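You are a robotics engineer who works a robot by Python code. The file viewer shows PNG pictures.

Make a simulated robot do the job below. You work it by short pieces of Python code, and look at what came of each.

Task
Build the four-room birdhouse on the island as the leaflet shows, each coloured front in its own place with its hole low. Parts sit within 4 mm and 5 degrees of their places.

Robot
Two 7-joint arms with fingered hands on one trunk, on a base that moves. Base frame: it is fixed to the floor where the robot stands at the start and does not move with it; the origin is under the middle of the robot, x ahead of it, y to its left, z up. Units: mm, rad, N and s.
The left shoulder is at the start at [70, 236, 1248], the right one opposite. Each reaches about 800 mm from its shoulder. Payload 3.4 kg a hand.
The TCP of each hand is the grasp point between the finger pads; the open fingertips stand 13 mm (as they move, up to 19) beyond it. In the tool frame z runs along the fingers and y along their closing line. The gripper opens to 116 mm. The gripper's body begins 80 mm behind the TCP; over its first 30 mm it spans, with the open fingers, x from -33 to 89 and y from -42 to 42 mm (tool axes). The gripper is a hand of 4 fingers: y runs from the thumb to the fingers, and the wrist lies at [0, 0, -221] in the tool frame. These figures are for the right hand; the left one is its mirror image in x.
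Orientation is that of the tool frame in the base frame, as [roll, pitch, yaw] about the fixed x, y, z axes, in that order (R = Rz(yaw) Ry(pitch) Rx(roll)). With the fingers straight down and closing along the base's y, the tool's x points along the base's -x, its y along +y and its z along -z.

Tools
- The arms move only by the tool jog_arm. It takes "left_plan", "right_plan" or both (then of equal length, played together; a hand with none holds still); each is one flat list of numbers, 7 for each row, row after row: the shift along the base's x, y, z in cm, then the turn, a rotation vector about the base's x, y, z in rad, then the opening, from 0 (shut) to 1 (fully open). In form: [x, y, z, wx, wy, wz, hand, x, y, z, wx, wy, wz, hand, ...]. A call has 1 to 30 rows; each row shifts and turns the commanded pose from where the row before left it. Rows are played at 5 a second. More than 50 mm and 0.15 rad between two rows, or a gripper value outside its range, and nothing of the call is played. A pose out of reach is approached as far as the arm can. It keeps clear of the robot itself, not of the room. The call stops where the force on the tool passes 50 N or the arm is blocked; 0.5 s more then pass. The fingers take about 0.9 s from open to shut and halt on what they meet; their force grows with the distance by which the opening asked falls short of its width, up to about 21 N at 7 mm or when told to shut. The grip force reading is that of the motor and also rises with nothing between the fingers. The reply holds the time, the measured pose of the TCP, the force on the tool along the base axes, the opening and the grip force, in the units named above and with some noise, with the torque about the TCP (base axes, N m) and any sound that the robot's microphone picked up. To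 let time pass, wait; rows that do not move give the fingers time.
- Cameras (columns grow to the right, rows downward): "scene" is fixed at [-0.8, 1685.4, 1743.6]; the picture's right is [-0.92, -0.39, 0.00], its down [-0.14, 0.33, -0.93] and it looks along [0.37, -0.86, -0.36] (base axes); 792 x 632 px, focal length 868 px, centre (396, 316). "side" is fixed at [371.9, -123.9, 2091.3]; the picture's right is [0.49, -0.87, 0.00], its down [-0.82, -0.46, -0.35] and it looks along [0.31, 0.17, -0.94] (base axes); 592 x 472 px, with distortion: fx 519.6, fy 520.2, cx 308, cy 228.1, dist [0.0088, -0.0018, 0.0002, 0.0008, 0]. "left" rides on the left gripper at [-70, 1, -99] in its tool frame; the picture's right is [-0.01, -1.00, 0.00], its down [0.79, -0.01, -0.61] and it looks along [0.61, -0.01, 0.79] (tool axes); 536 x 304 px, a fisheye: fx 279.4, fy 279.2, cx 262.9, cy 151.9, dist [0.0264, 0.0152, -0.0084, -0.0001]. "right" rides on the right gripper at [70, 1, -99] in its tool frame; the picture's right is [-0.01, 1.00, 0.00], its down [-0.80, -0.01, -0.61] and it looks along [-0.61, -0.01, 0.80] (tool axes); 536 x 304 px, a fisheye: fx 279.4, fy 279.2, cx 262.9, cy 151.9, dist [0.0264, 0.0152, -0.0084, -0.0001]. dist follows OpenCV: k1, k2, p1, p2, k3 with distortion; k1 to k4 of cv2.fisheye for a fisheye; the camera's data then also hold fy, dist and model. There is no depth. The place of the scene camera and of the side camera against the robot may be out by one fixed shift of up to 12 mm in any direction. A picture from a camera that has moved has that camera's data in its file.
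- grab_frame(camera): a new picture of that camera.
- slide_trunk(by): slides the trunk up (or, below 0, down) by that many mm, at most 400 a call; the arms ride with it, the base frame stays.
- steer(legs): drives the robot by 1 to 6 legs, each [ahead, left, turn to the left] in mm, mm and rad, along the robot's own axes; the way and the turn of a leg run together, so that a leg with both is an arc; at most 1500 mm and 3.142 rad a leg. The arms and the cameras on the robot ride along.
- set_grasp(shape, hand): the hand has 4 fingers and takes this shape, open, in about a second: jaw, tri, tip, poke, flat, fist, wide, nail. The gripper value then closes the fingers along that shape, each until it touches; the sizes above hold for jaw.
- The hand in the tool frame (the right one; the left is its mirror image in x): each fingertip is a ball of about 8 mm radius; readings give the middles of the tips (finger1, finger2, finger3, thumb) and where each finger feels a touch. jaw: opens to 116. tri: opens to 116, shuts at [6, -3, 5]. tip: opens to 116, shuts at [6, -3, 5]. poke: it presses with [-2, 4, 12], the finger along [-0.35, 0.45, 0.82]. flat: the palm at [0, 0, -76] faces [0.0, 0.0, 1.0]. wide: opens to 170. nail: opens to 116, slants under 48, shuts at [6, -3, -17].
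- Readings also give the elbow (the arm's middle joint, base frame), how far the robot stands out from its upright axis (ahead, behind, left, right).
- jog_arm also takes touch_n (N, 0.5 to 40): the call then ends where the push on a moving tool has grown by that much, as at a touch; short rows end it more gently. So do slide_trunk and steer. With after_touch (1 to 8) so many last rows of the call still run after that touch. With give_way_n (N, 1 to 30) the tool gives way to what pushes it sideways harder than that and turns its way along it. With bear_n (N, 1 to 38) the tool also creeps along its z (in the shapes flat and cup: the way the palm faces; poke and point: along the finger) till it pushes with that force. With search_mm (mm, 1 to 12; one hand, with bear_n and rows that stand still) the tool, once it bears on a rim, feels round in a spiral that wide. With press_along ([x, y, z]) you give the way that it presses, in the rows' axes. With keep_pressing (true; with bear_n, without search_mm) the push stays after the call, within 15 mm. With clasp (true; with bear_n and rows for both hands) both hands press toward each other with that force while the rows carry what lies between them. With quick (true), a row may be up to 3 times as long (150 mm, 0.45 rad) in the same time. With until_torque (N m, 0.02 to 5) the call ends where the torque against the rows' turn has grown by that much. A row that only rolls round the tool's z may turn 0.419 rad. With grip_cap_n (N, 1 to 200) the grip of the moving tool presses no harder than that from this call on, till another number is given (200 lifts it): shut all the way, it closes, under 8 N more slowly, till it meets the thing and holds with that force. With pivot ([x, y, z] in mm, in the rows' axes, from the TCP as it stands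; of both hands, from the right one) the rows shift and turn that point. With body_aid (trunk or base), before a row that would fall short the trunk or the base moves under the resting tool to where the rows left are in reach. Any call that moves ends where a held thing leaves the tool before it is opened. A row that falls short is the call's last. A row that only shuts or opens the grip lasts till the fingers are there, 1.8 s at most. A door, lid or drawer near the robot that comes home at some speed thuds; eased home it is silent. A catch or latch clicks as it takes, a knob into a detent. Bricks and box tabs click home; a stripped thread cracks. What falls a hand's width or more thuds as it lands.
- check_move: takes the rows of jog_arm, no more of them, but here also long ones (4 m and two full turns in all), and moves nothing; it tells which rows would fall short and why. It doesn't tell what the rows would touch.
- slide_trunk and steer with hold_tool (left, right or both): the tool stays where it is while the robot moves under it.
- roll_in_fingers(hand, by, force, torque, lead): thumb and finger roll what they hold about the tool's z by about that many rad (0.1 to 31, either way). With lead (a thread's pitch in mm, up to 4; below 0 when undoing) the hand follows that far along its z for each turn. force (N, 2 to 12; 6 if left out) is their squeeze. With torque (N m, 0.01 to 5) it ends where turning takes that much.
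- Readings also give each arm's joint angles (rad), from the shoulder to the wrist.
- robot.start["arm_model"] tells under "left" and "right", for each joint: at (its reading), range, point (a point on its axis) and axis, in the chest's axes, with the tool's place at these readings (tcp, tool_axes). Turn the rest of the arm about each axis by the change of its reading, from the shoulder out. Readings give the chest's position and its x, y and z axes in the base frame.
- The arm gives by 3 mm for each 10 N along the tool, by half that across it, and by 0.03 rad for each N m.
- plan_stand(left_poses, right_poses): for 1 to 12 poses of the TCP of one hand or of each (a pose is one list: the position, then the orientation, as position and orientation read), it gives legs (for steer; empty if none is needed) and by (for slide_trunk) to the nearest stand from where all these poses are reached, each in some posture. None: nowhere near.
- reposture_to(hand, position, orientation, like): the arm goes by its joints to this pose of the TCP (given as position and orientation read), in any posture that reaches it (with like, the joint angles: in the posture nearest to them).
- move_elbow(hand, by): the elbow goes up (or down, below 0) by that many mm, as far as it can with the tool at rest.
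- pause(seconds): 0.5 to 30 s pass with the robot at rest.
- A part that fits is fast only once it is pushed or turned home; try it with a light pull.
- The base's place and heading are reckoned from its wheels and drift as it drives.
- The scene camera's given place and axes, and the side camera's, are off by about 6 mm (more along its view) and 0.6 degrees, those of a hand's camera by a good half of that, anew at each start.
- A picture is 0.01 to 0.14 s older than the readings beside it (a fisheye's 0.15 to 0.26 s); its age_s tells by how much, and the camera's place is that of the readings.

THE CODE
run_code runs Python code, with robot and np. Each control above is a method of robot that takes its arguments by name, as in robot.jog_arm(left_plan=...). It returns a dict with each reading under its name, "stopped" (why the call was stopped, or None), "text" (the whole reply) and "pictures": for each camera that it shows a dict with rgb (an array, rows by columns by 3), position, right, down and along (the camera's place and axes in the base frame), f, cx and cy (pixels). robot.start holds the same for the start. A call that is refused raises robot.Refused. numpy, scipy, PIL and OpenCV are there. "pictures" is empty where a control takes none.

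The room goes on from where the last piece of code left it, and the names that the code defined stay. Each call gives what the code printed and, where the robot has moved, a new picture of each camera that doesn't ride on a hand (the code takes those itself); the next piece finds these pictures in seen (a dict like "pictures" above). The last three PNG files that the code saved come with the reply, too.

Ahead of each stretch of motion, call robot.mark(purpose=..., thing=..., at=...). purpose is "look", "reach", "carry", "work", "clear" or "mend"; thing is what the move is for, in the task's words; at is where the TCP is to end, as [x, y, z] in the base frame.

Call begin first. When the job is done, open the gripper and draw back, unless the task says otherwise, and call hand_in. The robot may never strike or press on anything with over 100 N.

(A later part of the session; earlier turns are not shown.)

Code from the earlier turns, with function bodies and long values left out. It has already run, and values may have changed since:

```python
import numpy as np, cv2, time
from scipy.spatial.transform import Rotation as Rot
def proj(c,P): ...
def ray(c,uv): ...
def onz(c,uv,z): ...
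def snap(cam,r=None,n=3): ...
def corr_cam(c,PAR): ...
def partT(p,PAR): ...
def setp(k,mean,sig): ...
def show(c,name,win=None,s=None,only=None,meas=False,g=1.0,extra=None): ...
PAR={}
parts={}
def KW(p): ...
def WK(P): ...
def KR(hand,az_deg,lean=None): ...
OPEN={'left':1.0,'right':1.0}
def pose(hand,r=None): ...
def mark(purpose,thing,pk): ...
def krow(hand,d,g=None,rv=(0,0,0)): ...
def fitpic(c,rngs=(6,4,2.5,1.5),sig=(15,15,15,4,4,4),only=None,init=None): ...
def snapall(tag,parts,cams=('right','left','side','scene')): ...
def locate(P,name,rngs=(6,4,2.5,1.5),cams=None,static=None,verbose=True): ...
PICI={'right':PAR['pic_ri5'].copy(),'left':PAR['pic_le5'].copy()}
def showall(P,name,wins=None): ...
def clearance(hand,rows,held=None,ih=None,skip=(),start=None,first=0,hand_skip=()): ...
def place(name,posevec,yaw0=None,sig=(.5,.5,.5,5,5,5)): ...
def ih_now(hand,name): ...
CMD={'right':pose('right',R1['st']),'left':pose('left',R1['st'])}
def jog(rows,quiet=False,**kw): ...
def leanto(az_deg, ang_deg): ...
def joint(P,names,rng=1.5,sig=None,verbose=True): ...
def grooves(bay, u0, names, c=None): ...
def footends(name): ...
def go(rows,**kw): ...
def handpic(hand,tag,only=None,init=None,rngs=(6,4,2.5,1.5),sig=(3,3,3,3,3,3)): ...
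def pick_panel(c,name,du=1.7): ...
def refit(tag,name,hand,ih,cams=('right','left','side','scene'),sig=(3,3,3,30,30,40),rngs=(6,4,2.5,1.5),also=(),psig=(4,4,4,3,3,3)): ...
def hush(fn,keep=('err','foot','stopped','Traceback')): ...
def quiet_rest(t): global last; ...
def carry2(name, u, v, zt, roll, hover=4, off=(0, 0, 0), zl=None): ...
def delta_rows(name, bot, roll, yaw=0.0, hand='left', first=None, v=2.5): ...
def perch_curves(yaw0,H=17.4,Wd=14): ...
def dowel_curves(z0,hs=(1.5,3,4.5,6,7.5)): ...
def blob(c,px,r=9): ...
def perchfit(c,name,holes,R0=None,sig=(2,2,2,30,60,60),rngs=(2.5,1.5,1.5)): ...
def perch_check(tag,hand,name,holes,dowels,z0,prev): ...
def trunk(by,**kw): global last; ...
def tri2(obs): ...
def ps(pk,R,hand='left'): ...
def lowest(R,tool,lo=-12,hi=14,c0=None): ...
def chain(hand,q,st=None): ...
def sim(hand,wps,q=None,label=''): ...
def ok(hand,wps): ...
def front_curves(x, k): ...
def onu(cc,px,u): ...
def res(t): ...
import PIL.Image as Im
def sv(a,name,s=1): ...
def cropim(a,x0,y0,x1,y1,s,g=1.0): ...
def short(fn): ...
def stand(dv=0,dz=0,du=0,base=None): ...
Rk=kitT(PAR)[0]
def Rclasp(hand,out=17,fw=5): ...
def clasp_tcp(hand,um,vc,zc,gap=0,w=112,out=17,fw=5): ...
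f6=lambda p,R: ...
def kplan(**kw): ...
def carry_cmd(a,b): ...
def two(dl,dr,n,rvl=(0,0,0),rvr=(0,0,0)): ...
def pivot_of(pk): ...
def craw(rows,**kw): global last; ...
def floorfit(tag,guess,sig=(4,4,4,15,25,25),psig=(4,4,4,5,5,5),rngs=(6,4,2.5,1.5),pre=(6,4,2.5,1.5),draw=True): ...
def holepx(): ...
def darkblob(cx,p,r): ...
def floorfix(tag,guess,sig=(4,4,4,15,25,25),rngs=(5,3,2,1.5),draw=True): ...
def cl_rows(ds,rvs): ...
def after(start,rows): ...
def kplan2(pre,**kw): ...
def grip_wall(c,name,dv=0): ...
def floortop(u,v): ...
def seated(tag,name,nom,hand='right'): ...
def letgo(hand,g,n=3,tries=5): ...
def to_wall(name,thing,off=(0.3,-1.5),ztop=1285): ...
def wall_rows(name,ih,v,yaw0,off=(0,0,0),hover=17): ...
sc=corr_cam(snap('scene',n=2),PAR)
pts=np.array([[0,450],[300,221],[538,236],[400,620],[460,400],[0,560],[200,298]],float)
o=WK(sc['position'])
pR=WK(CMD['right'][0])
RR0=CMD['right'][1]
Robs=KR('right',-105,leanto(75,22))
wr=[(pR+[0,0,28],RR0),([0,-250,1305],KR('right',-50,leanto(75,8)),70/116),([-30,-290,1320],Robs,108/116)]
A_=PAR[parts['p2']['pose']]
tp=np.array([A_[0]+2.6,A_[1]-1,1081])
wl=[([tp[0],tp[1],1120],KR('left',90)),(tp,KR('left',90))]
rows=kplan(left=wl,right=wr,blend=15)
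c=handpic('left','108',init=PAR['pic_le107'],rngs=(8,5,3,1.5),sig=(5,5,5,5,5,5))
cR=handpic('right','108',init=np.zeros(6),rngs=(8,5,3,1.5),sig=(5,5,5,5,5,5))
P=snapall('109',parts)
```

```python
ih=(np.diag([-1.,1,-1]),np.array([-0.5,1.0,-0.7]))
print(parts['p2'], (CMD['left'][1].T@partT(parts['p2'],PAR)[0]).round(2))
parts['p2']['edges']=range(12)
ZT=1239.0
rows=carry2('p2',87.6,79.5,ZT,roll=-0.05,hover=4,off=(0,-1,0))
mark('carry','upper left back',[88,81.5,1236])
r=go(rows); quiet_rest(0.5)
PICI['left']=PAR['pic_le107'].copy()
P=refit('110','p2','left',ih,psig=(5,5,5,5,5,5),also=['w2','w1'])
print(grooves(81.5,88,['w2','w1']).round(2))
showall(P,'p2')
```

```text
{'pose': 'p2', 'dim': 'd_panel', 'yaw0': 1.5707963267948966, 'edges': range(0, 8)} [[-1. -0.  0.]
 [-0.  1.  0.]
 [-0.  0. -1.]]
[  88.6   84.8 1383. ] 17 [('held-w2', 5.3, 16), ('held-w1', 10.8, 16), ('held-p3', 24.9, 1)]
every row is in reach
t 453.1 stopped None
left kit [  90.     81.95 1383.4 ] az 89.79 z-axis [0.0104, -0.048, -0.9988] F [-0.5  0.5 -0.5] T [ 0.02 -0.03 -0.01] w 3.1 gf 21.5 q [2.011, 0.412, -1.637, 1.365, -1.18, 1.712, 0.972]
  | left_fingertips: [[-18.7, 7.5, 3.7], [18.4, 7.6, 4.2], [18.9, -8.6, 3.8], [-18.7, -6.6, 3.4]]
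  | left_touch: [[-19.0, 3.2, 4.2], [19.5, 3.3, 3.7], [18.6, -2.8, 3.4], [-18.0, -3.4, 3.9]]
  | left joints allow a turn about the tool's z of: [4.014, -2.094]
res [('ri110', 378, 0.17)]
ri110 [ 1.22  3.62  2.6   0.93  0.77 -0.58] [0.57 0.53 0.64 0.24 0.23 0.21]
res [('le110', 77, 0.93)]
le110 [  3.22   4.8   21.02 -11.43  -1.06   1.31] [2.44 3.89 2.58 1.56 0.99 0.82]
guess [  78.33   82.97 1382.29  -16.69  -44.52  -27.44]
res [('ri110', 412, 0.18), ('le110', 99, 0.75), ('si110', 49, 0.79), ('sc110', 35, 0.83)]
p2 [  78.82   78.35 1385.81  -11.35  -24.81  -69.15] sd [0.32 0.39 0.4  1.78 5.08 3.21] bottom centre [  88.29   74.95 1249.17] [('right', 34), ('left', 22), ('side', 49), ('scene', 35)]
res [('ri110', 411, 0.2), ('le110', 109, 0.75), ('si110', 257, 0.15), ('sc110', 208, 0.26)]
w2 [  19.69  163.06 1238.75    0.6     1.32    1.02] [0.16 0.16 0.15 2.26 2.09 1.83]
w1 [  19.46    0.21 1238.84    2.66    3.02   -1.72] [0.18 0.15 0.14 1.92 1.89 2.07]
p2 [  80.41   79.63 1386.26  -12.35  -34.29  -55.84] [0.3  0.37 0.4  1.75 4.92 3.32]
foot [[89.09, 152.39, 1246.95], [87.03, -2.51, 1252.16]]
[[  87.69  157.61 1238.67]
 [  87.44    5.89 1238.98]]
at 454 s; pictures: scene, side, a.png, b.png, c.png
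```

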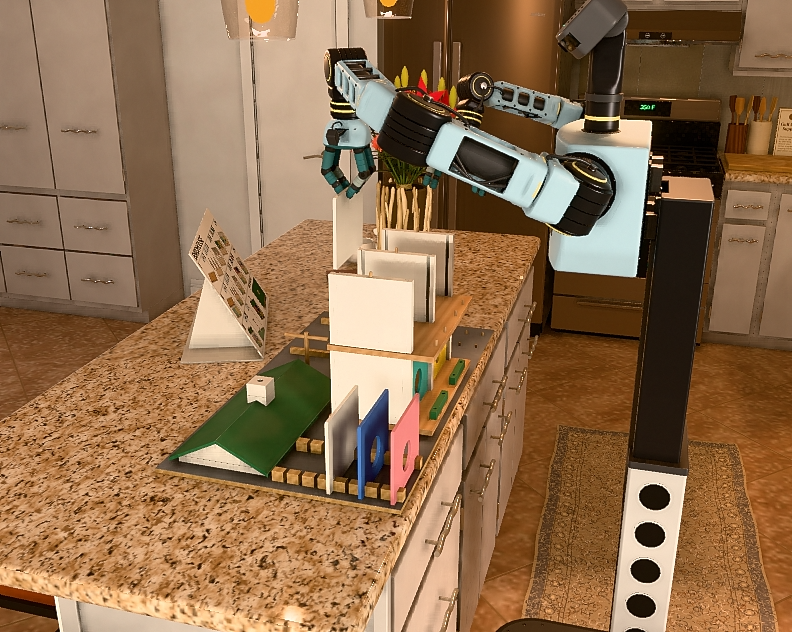

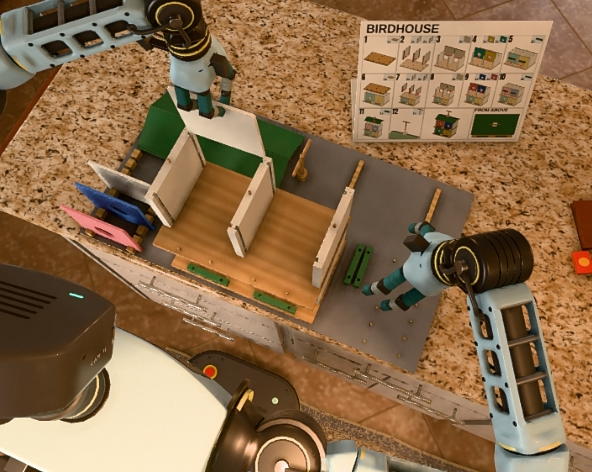

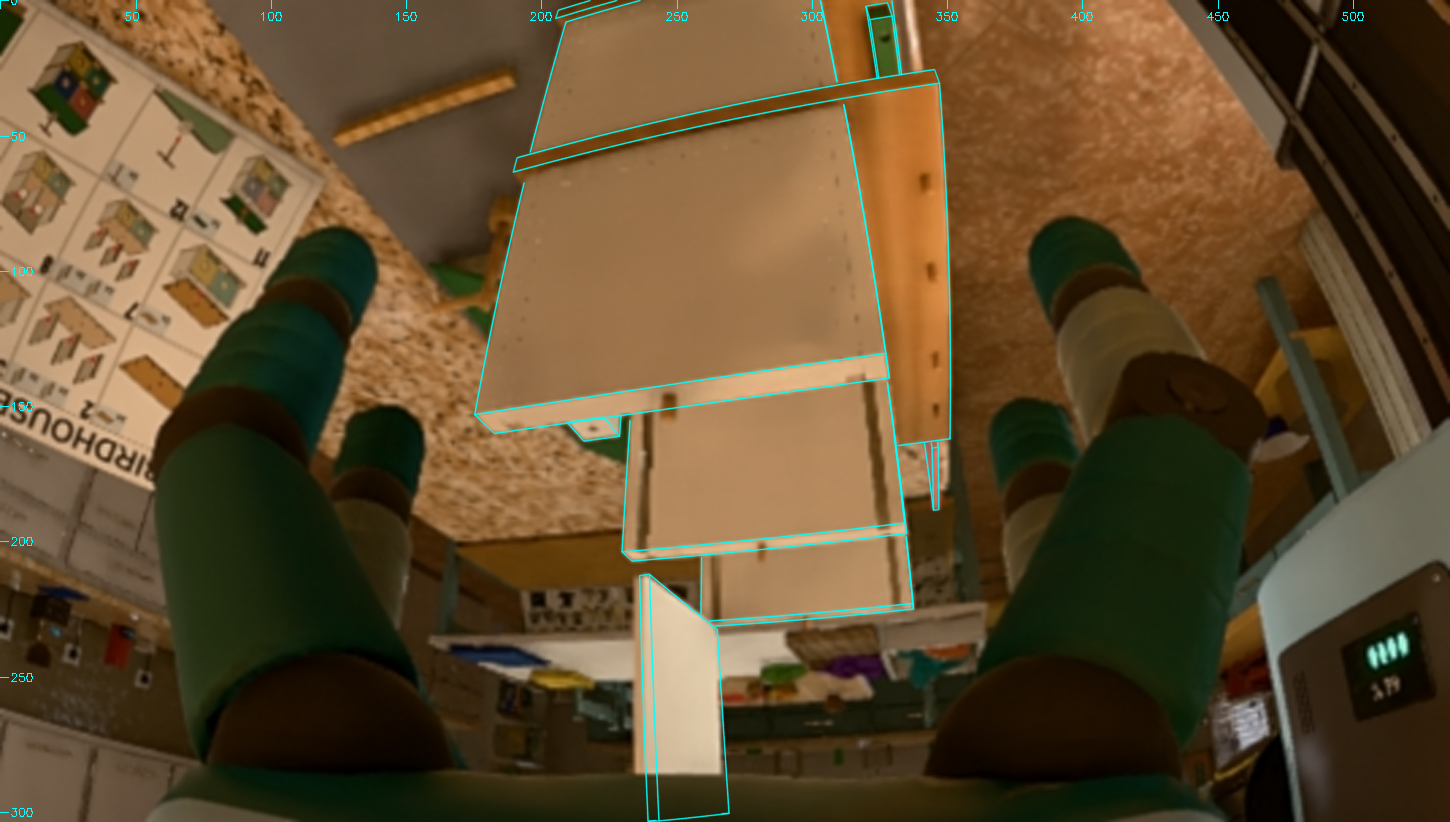

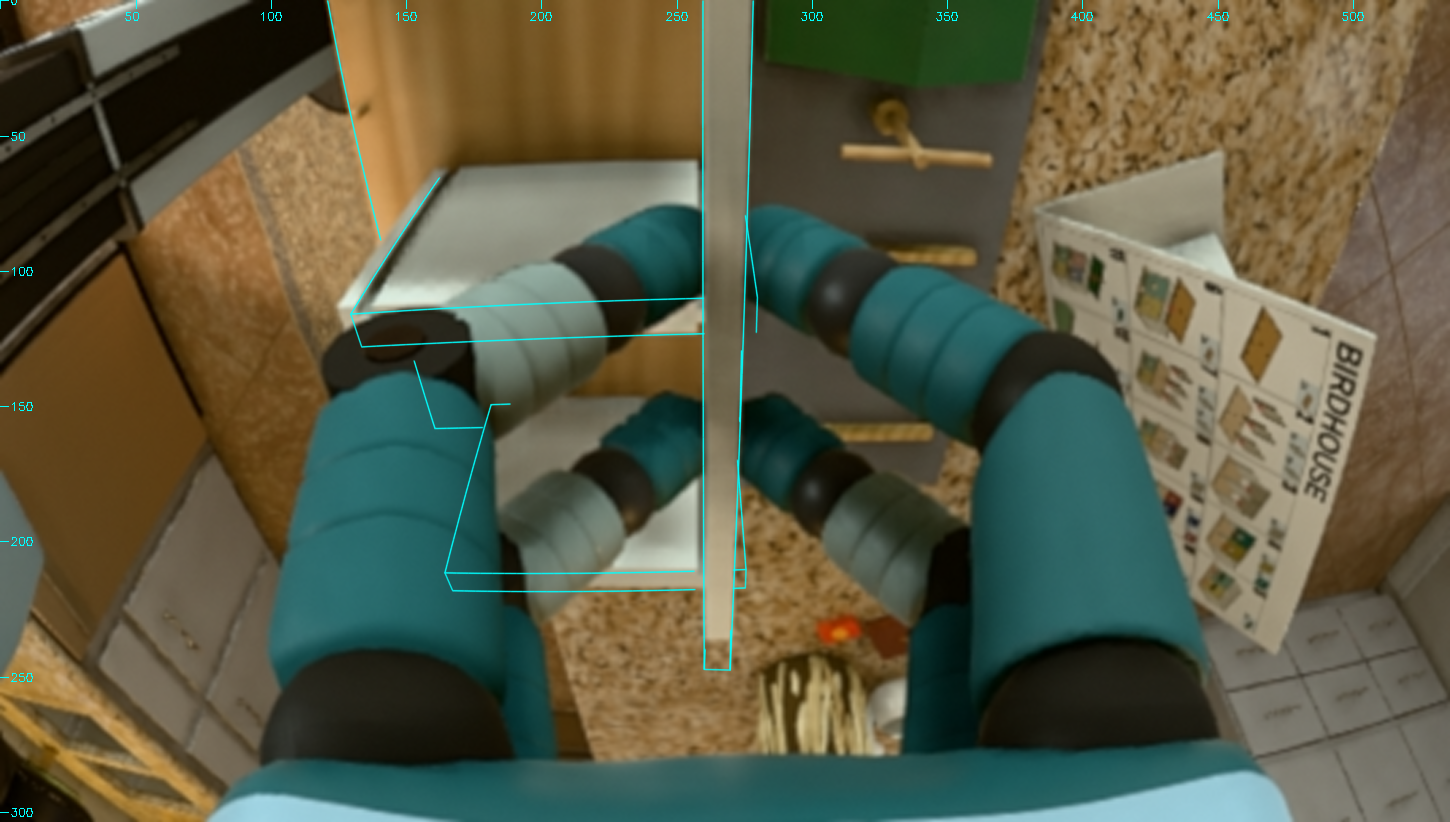

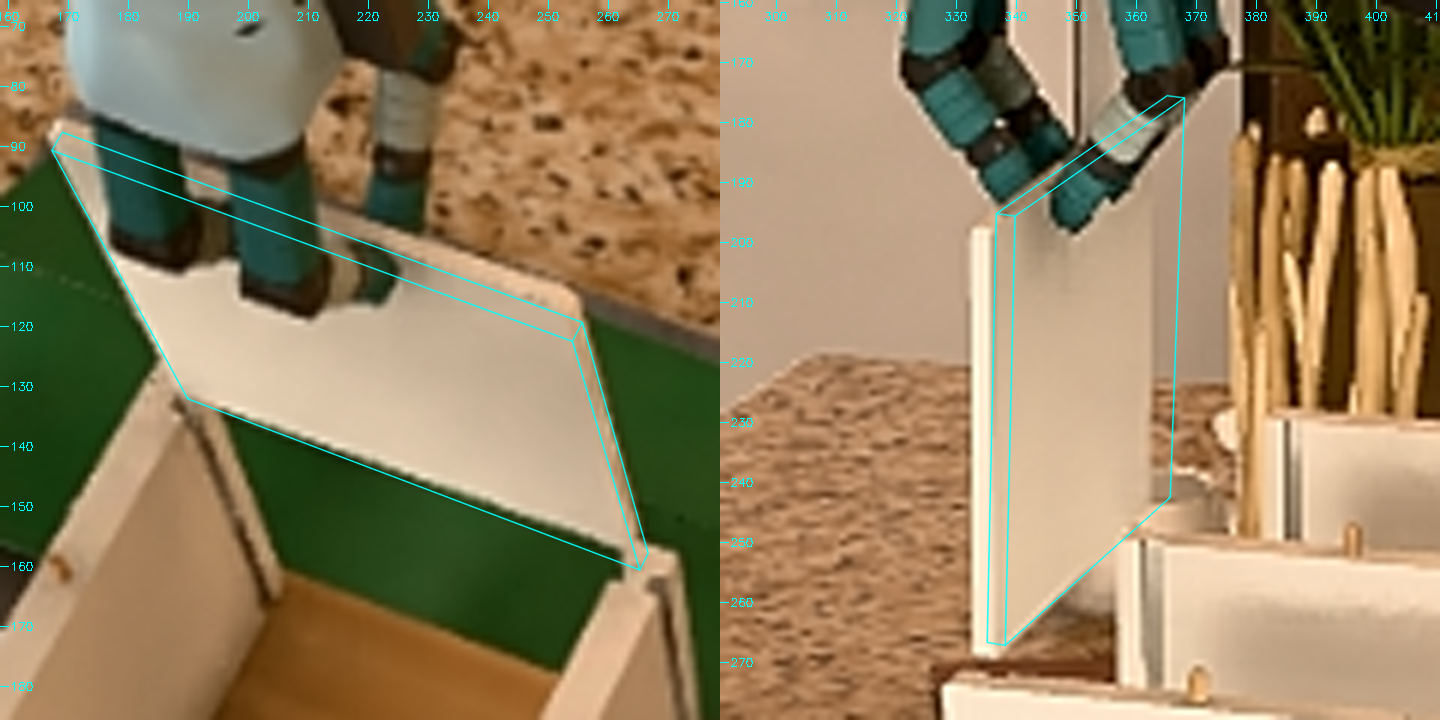

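```python
def setfrom(name,tag,hand,ihx,off=(0,0,0),sig=(3,3,3,20,20,30)):
    p,R=pose(hand); p=p+Rk@np.array(off,float)
    Rw=R@ihx[0]; tw=R@ihx[1]+p
    rv=Rot.from_matrix(Rk.T@Rw@Rot.from_euler('z',-parts[name].get('yaw0',0)).as_matrix()).as_rotvec()*1000
    key=name+'_'+tag; setp(key,np.r_[WK(tw),rv[2],rv[0],rv[1]],sig); parts[name]=dict(parts[name],pose=key); return key
def panelfit(tag,name,ihx,off=(0,0,0),walls=(),rngs=(5,3,2,1.5),linit=None,useleft=True):
    key=setfrom(name,tag,'left',ihx,off); print('guess',PAR[key].round(2))
    for n in walls: place(n,PAR[parts[n]['pose']].copy(),sig=(0.4,1.0,0.3,3,8,2))
    P=snapall(tag,parts); stat=[n for n in parts if n!=name]
    fitpic(P['right'],rngs=(3,1.5),sig=(5,5,5,5,5,5),only=stat,init=PICI['right'].copy()); PICI['right']=PAR['pic_'+P['right']['id']].copy()
    for cam in ('side','scene'): fitpic(P[cam],rngs=(2,1.5),sig=(1,1,1,1,1,1),only=stat)
    Q={k:P[k] for k in ('right','side','scene')}
    locate(Q,name,rngs=rngs); joint(Q,list(walls)+[name])
    if useleft:
        fitpic(P['left'],rngs=(4,2.5,1.5),sig=(5,5,5,4,4,4),init=(PICI['left'] if linit is None else np.array(linit,float)).copy())
        joint(P,list(walls)+[name]); PICI['left']=PAR['pic_'+P['left']['id']].copy()
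    print('foot',footends(name).round(2).tolist())
    return P
P=panelfit('111','p2',ih,off=(-1,2,0),walls=['w2','w1'],linit=[0,-1,-4,-2,-1.5,0])
print(grooves(81.5,88,['w2','w1']).round(2))
showall(P,'p2')
```

```text
guess [  88.03   84.79 1384.26   -3.41  -48.02  -10.5 ]
res [('ri111', 374, 0.18)]
ri111 [ 1.52  3.72  2.67  0.82  0.82 -0.38] [0.57 0.66 0.69 0.33 0.23 0.22]
res [('si111', 585, 0.15)]
si111 [-0.18  0.09  0.65 -0.18 -0.02  0.06] [0.55 0.44 0.34 0.45 0.56 0.41]
res [('sc111', 789, 0.28)]
sc111 [-0.06  0.51 -0.07 -0.82 -0.16 -0.4 ] [0.38 0.29 0.37 0.49 0.64 0.5 ]
res [('ri111', 425, 0.19), ('si111', 649, 0.14), ('sc111', 864, 0.28)]
p2 [  88.46   85.76 1382.57    9.34  -40.46  -25.13] sd [0.21 0.29 0.3  1.52 3.73 1.98] bottom centre [  91.91   80.22 1245.73] [('right', 51), ('side', 64), ('scene', 75)]
res [('ri111', 426, 0.19), ('si111', 649, 0.14), ('sc111', 864, 0.28)]
w2 [  19.65  163.01 1238.78    0.45    1.32    1.22] [0.15 0.22 0.16 1.97 2.29 1.39]
w1 [  19.2     0.13 1238.96    2.27    3.05   -0.87] [0.17 0.19 0.14 1.85 3.29 1.62]
p2 [  88.39   85.74 1382.61    9.24  -40.37  -25.23] [0.22 0.31 0.3  1.51 3.74 1.98]
res [('le111', 106, 0.36)]
le111 [-8.06 -3.31 -7.97  0.48 -5.92 -1.58] [2.48 1.23 1.11 0.17 0.89 0.63]
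res [('ri111', 426, 0.19), ('le111', 105, 0.33), ('si111', 650, 0.13), ('sc111', 865, 0.27)]
w2 [  19.64  162.98 1238.79    0.5     1.38    1.2 ] [0.15 0.22 0.16 1.96 2.29 1.39]
w1 [  19.12    0.01 1239.05    2.17    4.08   -0.81] [0.16 0.18 0.13 1.82 2.97 1.61]
p2 [  88.36   85.71 1382.72    8.76  -40.9   -24.98] [0.21 0.31 0.3  1.4  3.7  1.96]
foot [[91.14, 157.54, 1242.69], [92.42, 2.68, 1249.06]]
[[  87.64  157.52 1238.7 ]
 [  87.11    5.66 1239.13]]
at 454 s; pictures: a.png, b.png, c.png
```

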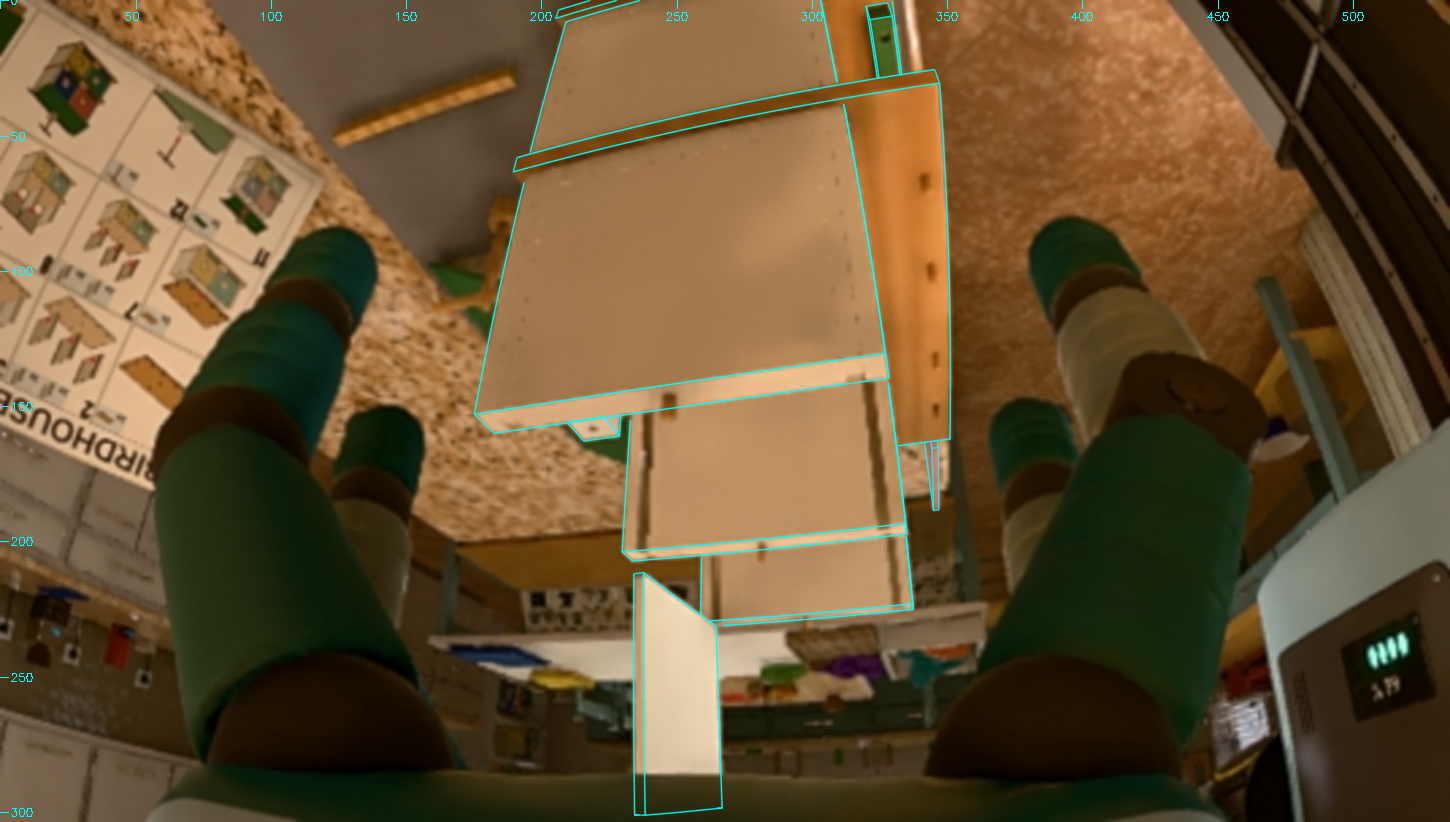

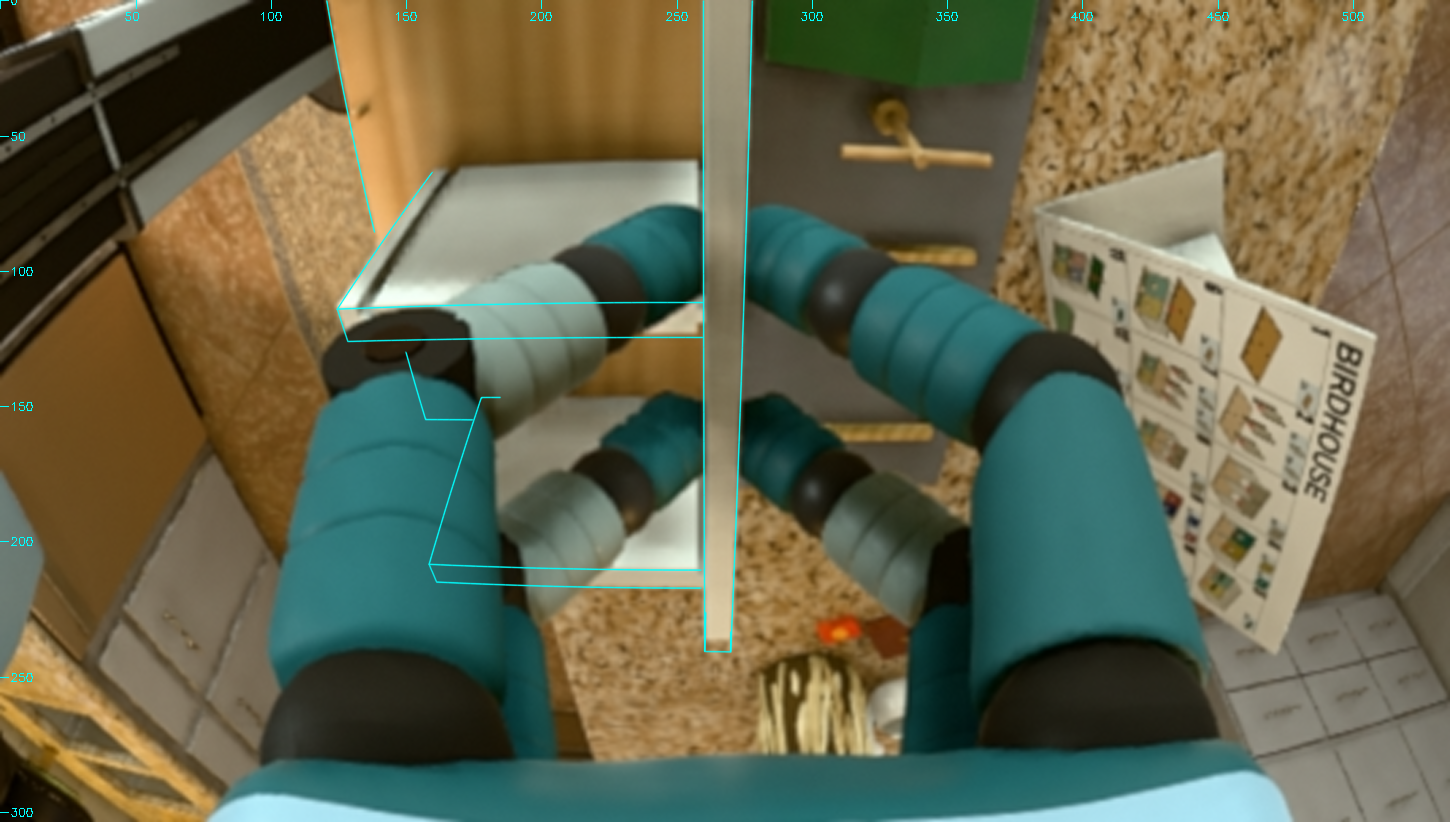

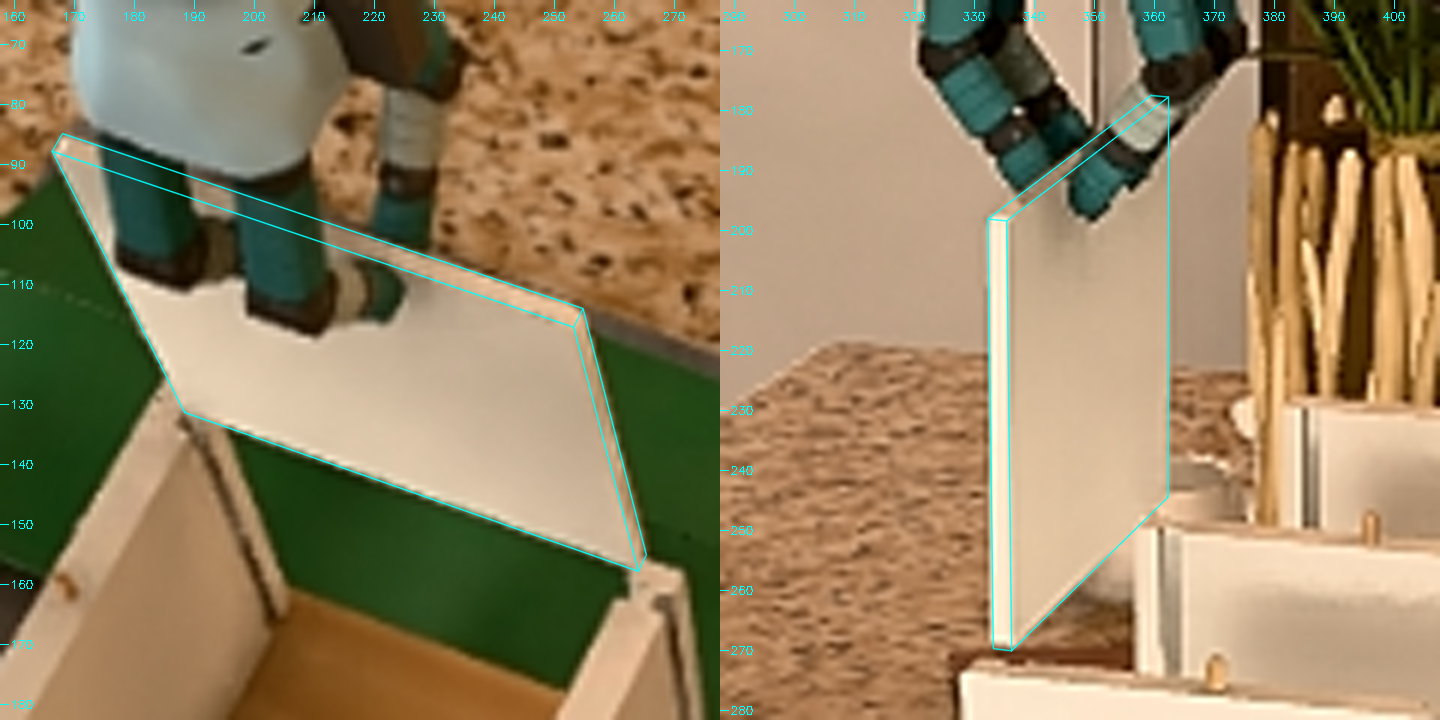

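```python
def ihr(name,hand='left'): return ih_now(hand,name)
rows=delta_rows('p2',[87.4,79.4,1238.7+1.8+3.5],-0.045,yaw=-0.003)
print((rows[:,:3]@Rk*10).sum(0).round(2),(rows[:,3:6]@Rk).sum(0).round(4))
ih1=ihr('p2')
r=jog({'left':rows},touch_n=2.5); quiet_rest(0.5)
P=panelfit('112','p2',ih1,walls=['w2','w1'],rngs=(3,2,1.5),useleft=False)
print(grooves(81.5,88,['w2','w1']).round(2))
```

```text
[-0.98 -0.16 -1.88] [-0.004  0.025 -0.012]
t 454.6 stopped None
left kit [  90.19   80.12 1381.8 ] az 89.27 z-axis [-0.0102, -0.0489, -0.9988] F [ 0.7 -0.5 -0.1] T [0.   0.01 0.  ] w 3.1 gf 20.6 q [2.002, 0.403, -1.634, 1.346, -1.169, 1.723, 0.955]
  | left_fingertips: [[-18.7, 7.5, 3.7], [18.4, 7.6, 4.2], [18.9, -8.6, 3.8], [-18.7, -6.6, 3.4]]
  | left_touch: [[-19.5, 3.0, 3.4], [18.4, 2.9, 3.7], [18.5, -3.3, 3.5], [-17.8, -3.1, 3.6]]
  | left joints allow a turn about the tool's z of: [4.014, -2.443]
guess [  88.81   83.46 1381.15   -0.79  -41.87   -4.42]
res [('ri112', 367, 0.17)]
ri112 [ 1.66  3.8   2.41  1.    1.02 -0.23] [0.56 0.65 0.68 0.33 0.22 0.22]
res [('si112', 589, 0.13)]
si112 [-0.1   0.06  0.84 -0.19  0.15  0.23] [0.55 0.44 0.34 0.45 0.56 0.41]
res [('sc112', 787, 0.28)]
sc112 [ 0.    0.54  0.19 -0.8  -0.11 -0.63] [0.38 0.29 0.37 0.49 0.64 0.5 ]
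res [('ri112', 417, 0.18), ('si112', 652, 0.13), ('sc112', 864, 0.27)]
p2 [  88.09   84.22 1381.48   -0.23  -45.74   -7.23] sd [0.21 0.29 0.29 1.49 3.67 1.99] bottom centre [  89.08   77.95 1244.63] [('right', 50), ('side', 63), ('scene', 77)]
res [('ri112', 416, 0.18), ('si112', 653, 0.14), ('sc112', 865, 0.27)]
w2 [  19.64  163.05 1238.84    0.14    1.41    1.17] [0.15 0.22 0.16 1.97 2.29 1.39]
w1 [  19.12    0.14 1239.03    1.82    2.35   -0.4 ] [0.17 0.19 0.14 1.85 3.27 1.63]
p2 [  88.1    84.28 1381.5    -0.14  -45.88   -7.15] [0.22 0.31 0.29 1.49 3.68 2.  ]
foot [[89.1, 155.41, 1241.09], [89.05, 0.58, 1248.2]]
[[  87.64  157.56 1238.75]
 [  87.11    5.76 1239.07]]
at 455 s; pictures: scene, side
```

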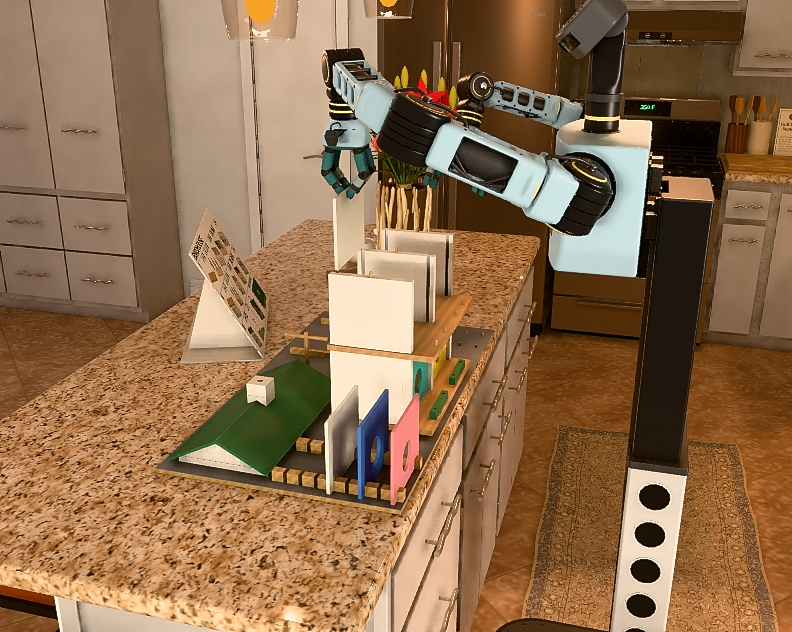

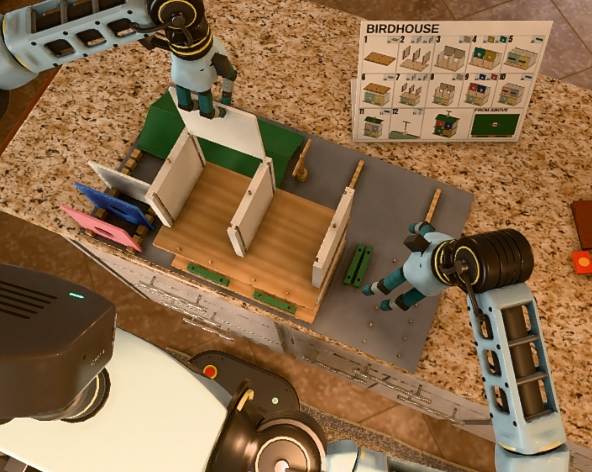

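```python
ih1=ihr('p2')
rows=np.array([krow('left',[-0.8,0.65,-0.4])]*2+[krow('left',[0,0,-1.9])]*3)
r=jog({'left':rows},touch_n=2.5); quiet_rest(0.5)
P=hush(lambda:panelfit('113','p2',ih1,walls=['w2','w1'],rngs=(3,2,1.5),useleft=False),keep=('foot','w2','w1','p2 ['))
print(grooves(81.5,88,['w2','w1']).round(2))
```

```text
t 456.5 stopped None
left kit [  88.72   83.01 1374.  ] az 89.10 z-axis [-0.0084, -0.0499, -0.9987] F [-0.2 -0.4 -0.1] T [ 0.01 -0.02  0.02] w 3.1 gf 21.3 q [1.993, 0.419, -1.639, 1.372, -1.176, 1.71, 0.96]
  | left_fingertips: [[-18.7, 7.5, 3.7], [18.4, 7.6, 4.2], [18.9, -8.6, 3.8], [-18.7, -6.6, 3.4]]
  | left_touch: [[-19.1, 3.0, 4.4], [19.4, 3.0, 3.2], [18.8, -3.3, 4.1], [-18.2, -3.1, 3.5]]
  | left joints allow a turn about the tool's z of: [4.014, -2.443]
p2 [  86.64   86.06 1374.58   -3.35  -46.99   -7.28] sd [0.21 0.3  0.3  1.49 3.82 1.96] bottom centre [  87.64   79.63 1237.74] [('right', 53), ('side', 65), ('scene', 78)]
w2 [  19.77  165.85 1238.99   -0.36  -17.95    1.73] [0.15 0.22 0.16 1.98 2.27 1.37]
w1 [  19.16    0.09 1239.04    2.      1.97    0.25] [0.17 0.19 0.14 1.85 3.28 1.63]
p2 [  86.8    86.49 1374.58   -2.86  -47.05   -6.47] [0.21 0.32 0.3  1.49 3.83 1.97]
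foot [[87.92, 157.46, 1234.09], [87.46, 2.63, 1241.37]]
[[  87.77  160.33 1238.97]
 [  87.15    5.73 1239.03]]
at 457 s; pictures: scene, side
```

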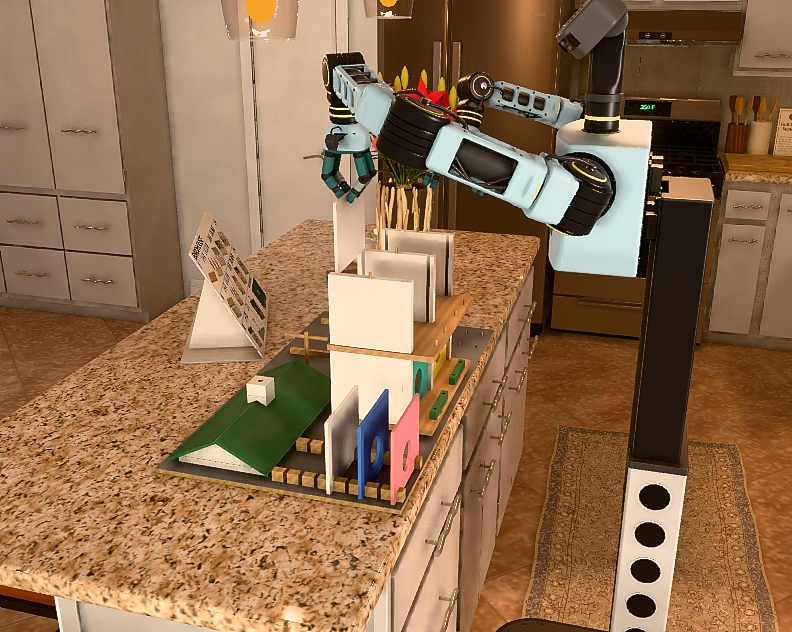

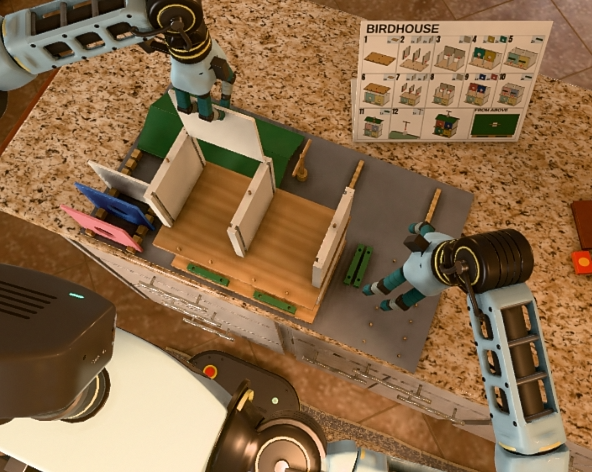

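```python
def zoomat(cams,pk,half=(14,14),s=24,name='a.png',n=12,curves=None,g=0.8):
    ims=[]
    for cam in cams:
        cx=snap(cam,n=n); cx['id']=P[cam]['id']; cc=corr_cam(cx,PAR)
        m=proj(cc,np.array([KW(pk)]))[0]; x0,y0=int(m[0])-half[0],int(m[1])-half[1]
        im=cropim(cx['flt'],x0,y0,x0+2*half[0],y0+2*half[1],s,g)
        from PIL import ImageDraw
        d=ImageDraw.Draw(im)
        for cv,col in (curves or []):
            q=(proj(cc,np.array([KW(x) for x in cv]))-[x0,y0]+0.5)*s
            d.line([tuple(x) for x in q],fill=col,width=1)
        ims.append(im)
    out=Im.new('RGB',(sum(i.width for i in ims)+10*len(ims),ims[0].height)); x=0
    for i in ims: out.paste(i,(x,0)); x+=i.width+10
    out.save(name)
def groove_curves(n,sx,sy,hw=3.25):
    R,t=partT(parts[n],PAR); out=[]
    for e in (-hw,hw):
        out.append(([WK(t+R@[sx*68+e,sy*8,-60]),WK(t+R@[sx*68+e,sy*8,0]),WK(t+R@[sx*68+e,sy*3,0])],(255,0,0)))
    return out
def panel_curves(n):
    R,t=partT(parts[n],PAR); d=PAR[parts[n]['dim']]/2; out=[]
    for sx in (-1,1):
        for sy in (-1,1): out.append(([WK(t+R@[sx*d[0],sy*d[1],-80]),WK(t+R@[sx*d[0],sy*d[1],-2*d[2]]),WK(t+R@[sx*d[0]*.5,sy*d[1],-2*d[2]])],(0,255,255)))
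    return out
print(PAR['d_panel'])
zoomat(('right','side','scene'),[87.8,157,1236],half=(10,16),s=24,curves=groove_curves('w2',1,-1)+panel_curves('p2'))
zoomat(('right','side','scene'),[87.8,157,1236],half=(10,16),s=24,name='b.png')
```

```text
[155.   6. 137.]
at 457 s; pictures: a.png, b.png
```

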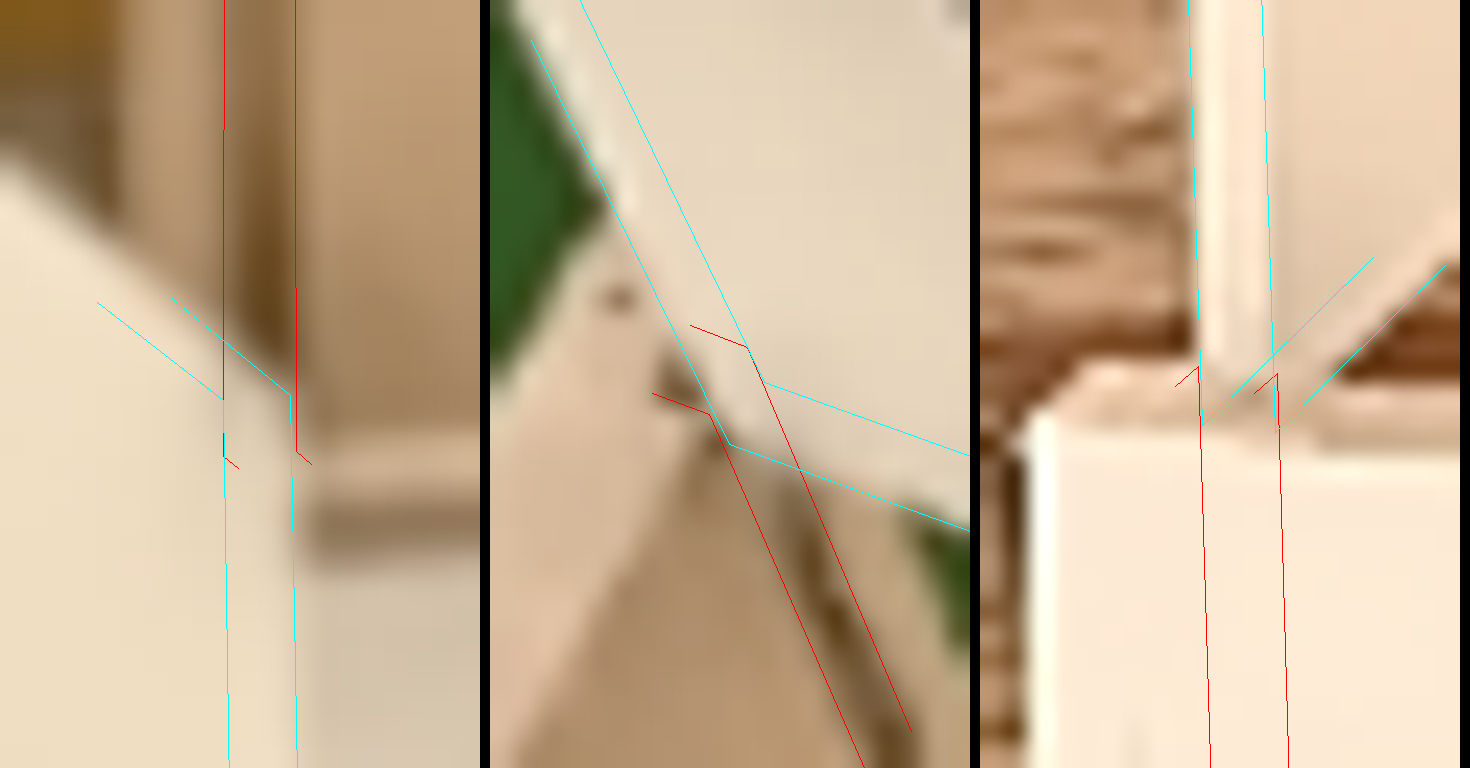

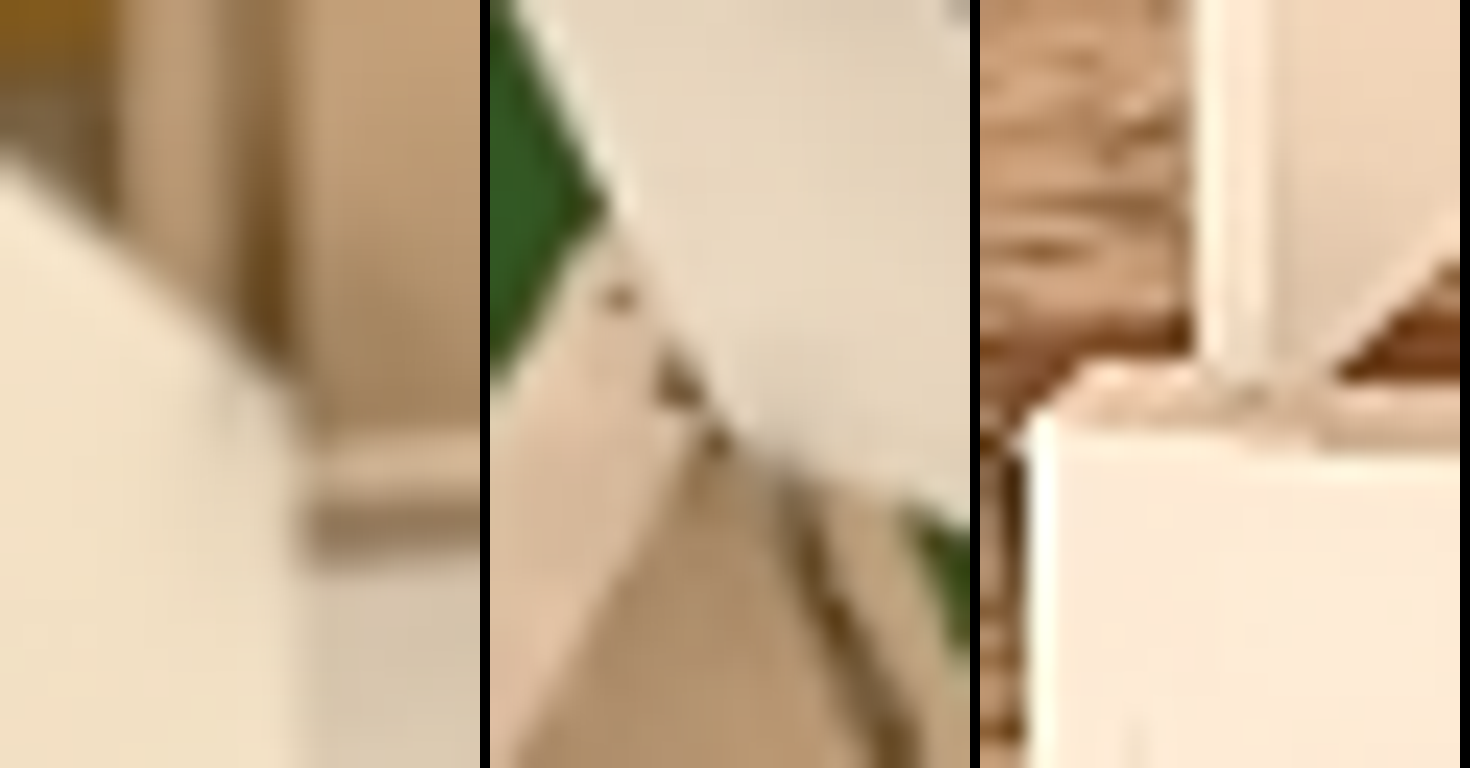

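```python
def pf(tag,name,walls,ihx=None,rngs=(3,2,1.5)):
    ihx=ihx or ih1
    return hush(lambda:panelfit(tag,name,ihx,walls=walls,rngs=rngs,useleft=False),keep=('foot',)+tuple(w+' [' for w in walls)+(name+' [',))
mark('work','upper left back',[88,83,1374])
ih1=ihr('p2')
rows=np.array([krow('left',[0.35,0,0])]*3)
r=jog({'left':rows}); quiet_rest(0.5)
P=pf('114','p2',['w2','w1'])
```

```text
t 457.6 stopped None
left kit [  88.72   83.01 1374.  ] az 89.16 z-axis [-0.0093, -0.0488, -0.9988] F [ 0.3  0.5 -0.8] T [0.02 0.02 0.  ] w 3.1 gf 20.4 q [1.993, 0.419, -1.639, 1.372, -1.176, 1.71, 0.96]
  | left_fingertips: [[-18.7, 7.5, 3.7], [18.4, 7.6, 4.2], [18.9, -8.6, 3.8], [-18.7, -6.6, 3.4]]
  | left_touch: [[-19.5, 2.9, 4.1], [18.9, 3.1, 3.3], [19.4, -2.7, 4.4], [-17.8, -3.4, 4.2]]
  | left joints allow a turn about the tool's z of: [4.014, -2.443]
p2 [  86.77   86.49 1374.66   -3.15  -47.81   -6.74] sd [0.21 0.3  0.29 1.45 3.79 1.97] bottom centre [  87.69   79.94 1237.82] [('right', 54), ('side', 65), ('scene', 77)]
w2 [  19.81  166.13 1239.03   -0.68  -20.52    1.86] [0.15 0.22 0.16 2.   2.3  1.42]
w1 [  19.13    0.14 1239.02    2.18    1.44    0.34] [0.17 0.19 0.14 1.86 3.27 1.63]
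p2 [  86.79   86.57 1374.66   -3.05  -47.96   -6.6 ] [0.21 0.32 0.3  1.46 3.8  1.98]
foot [[87.94, 157.41, 1234.11], [87.45, 2.59, 1241.54]]
at 458 s; pictures: scene, side
```

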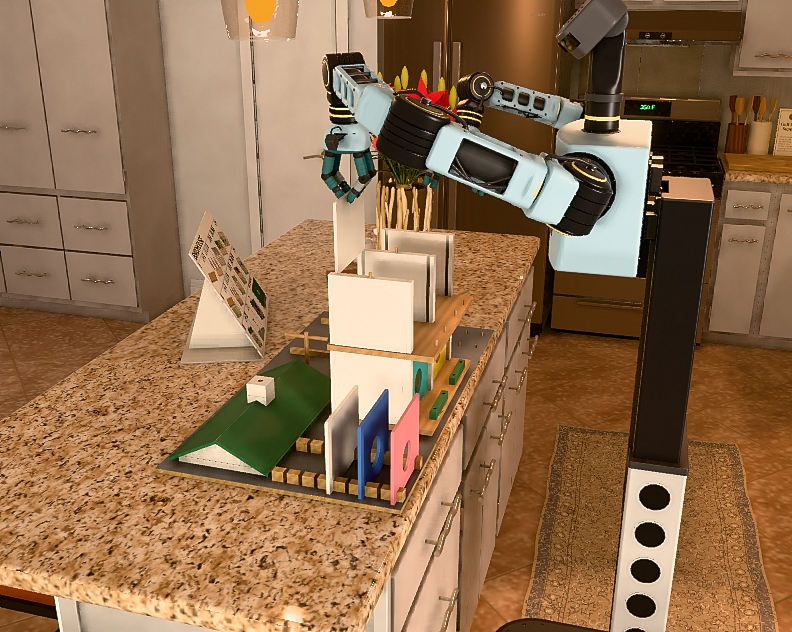

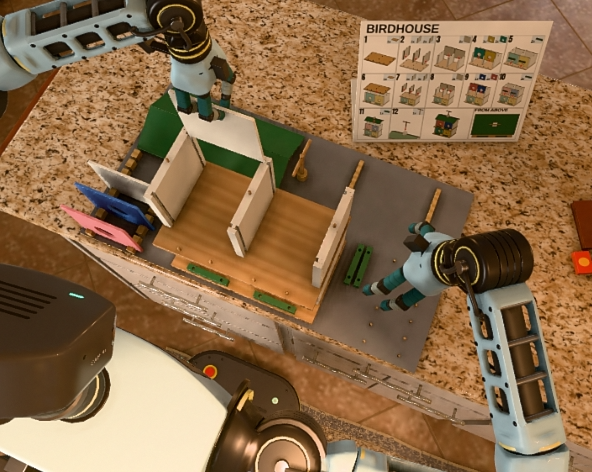

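```python
rows=np.array([krow('left',[0.35,0,0])]*4)
r=jog({'left':rows}); quiet_rest(0.5)
P=pf('115','p2',['w2','w1'])
```

```text
t 459.0 stopped None
left kit [  90.4   81.  1375.8] az 89.16 z-axis [-0.0113, -0.0488, -0.9987] F [-0.4 -1.1 -0.8] T [ 0.01 -0.02  0.  ] w 3.3 gf 21.0 q [1.991, 0.414, -1.639, 1.36, -1.176, 1.712, 0.956]
  | left_fingertips: [[-18.7, 7.5, 3.7], [18.4, 7.6, 4.2], [18.9, -8.6, 3.8], [-18.7, -6.6, 3.4]]
  | left_touch: [[-19.1, 2.5, 4.2], [19.1, 3.5, 4.5], [19.7, -3.6, 3.7], [-17.5, -2.6, 4.8]]
  | left joints allow a turn about the tool's z of: [4.014, -2.443]
p2 [  88.7    86.59 1374.24   -6.1   -56.93    1.3 ] sd [0.2  0.3  0.29 1.48 3.82 1.96] bottom centre [  88.52   78.79 1237.47] [('right', 54), ('side', 63), ('scene', 77)]
w2 [  19.81  165.04 1239.01   -0.58  -13.36    2.12] [0.15 0.22 0.16 2.01 2.31 1.43]
w1 [  19.21    0.18 1239.01    2.06    1.74    0.62] [0.17 0.19 0.14 1.85 3.27 1.64]
p2 [  88.63   86.34 1374.22   -6.46  -56.62    0.9 ] [0.21 0.31 0.29 1.48 3.81 1.96]
foot [[89.01, 155.96, 1233.05], [88.01, 1.21, 1241.82]]
at 460 s; pictures: scene, side
```

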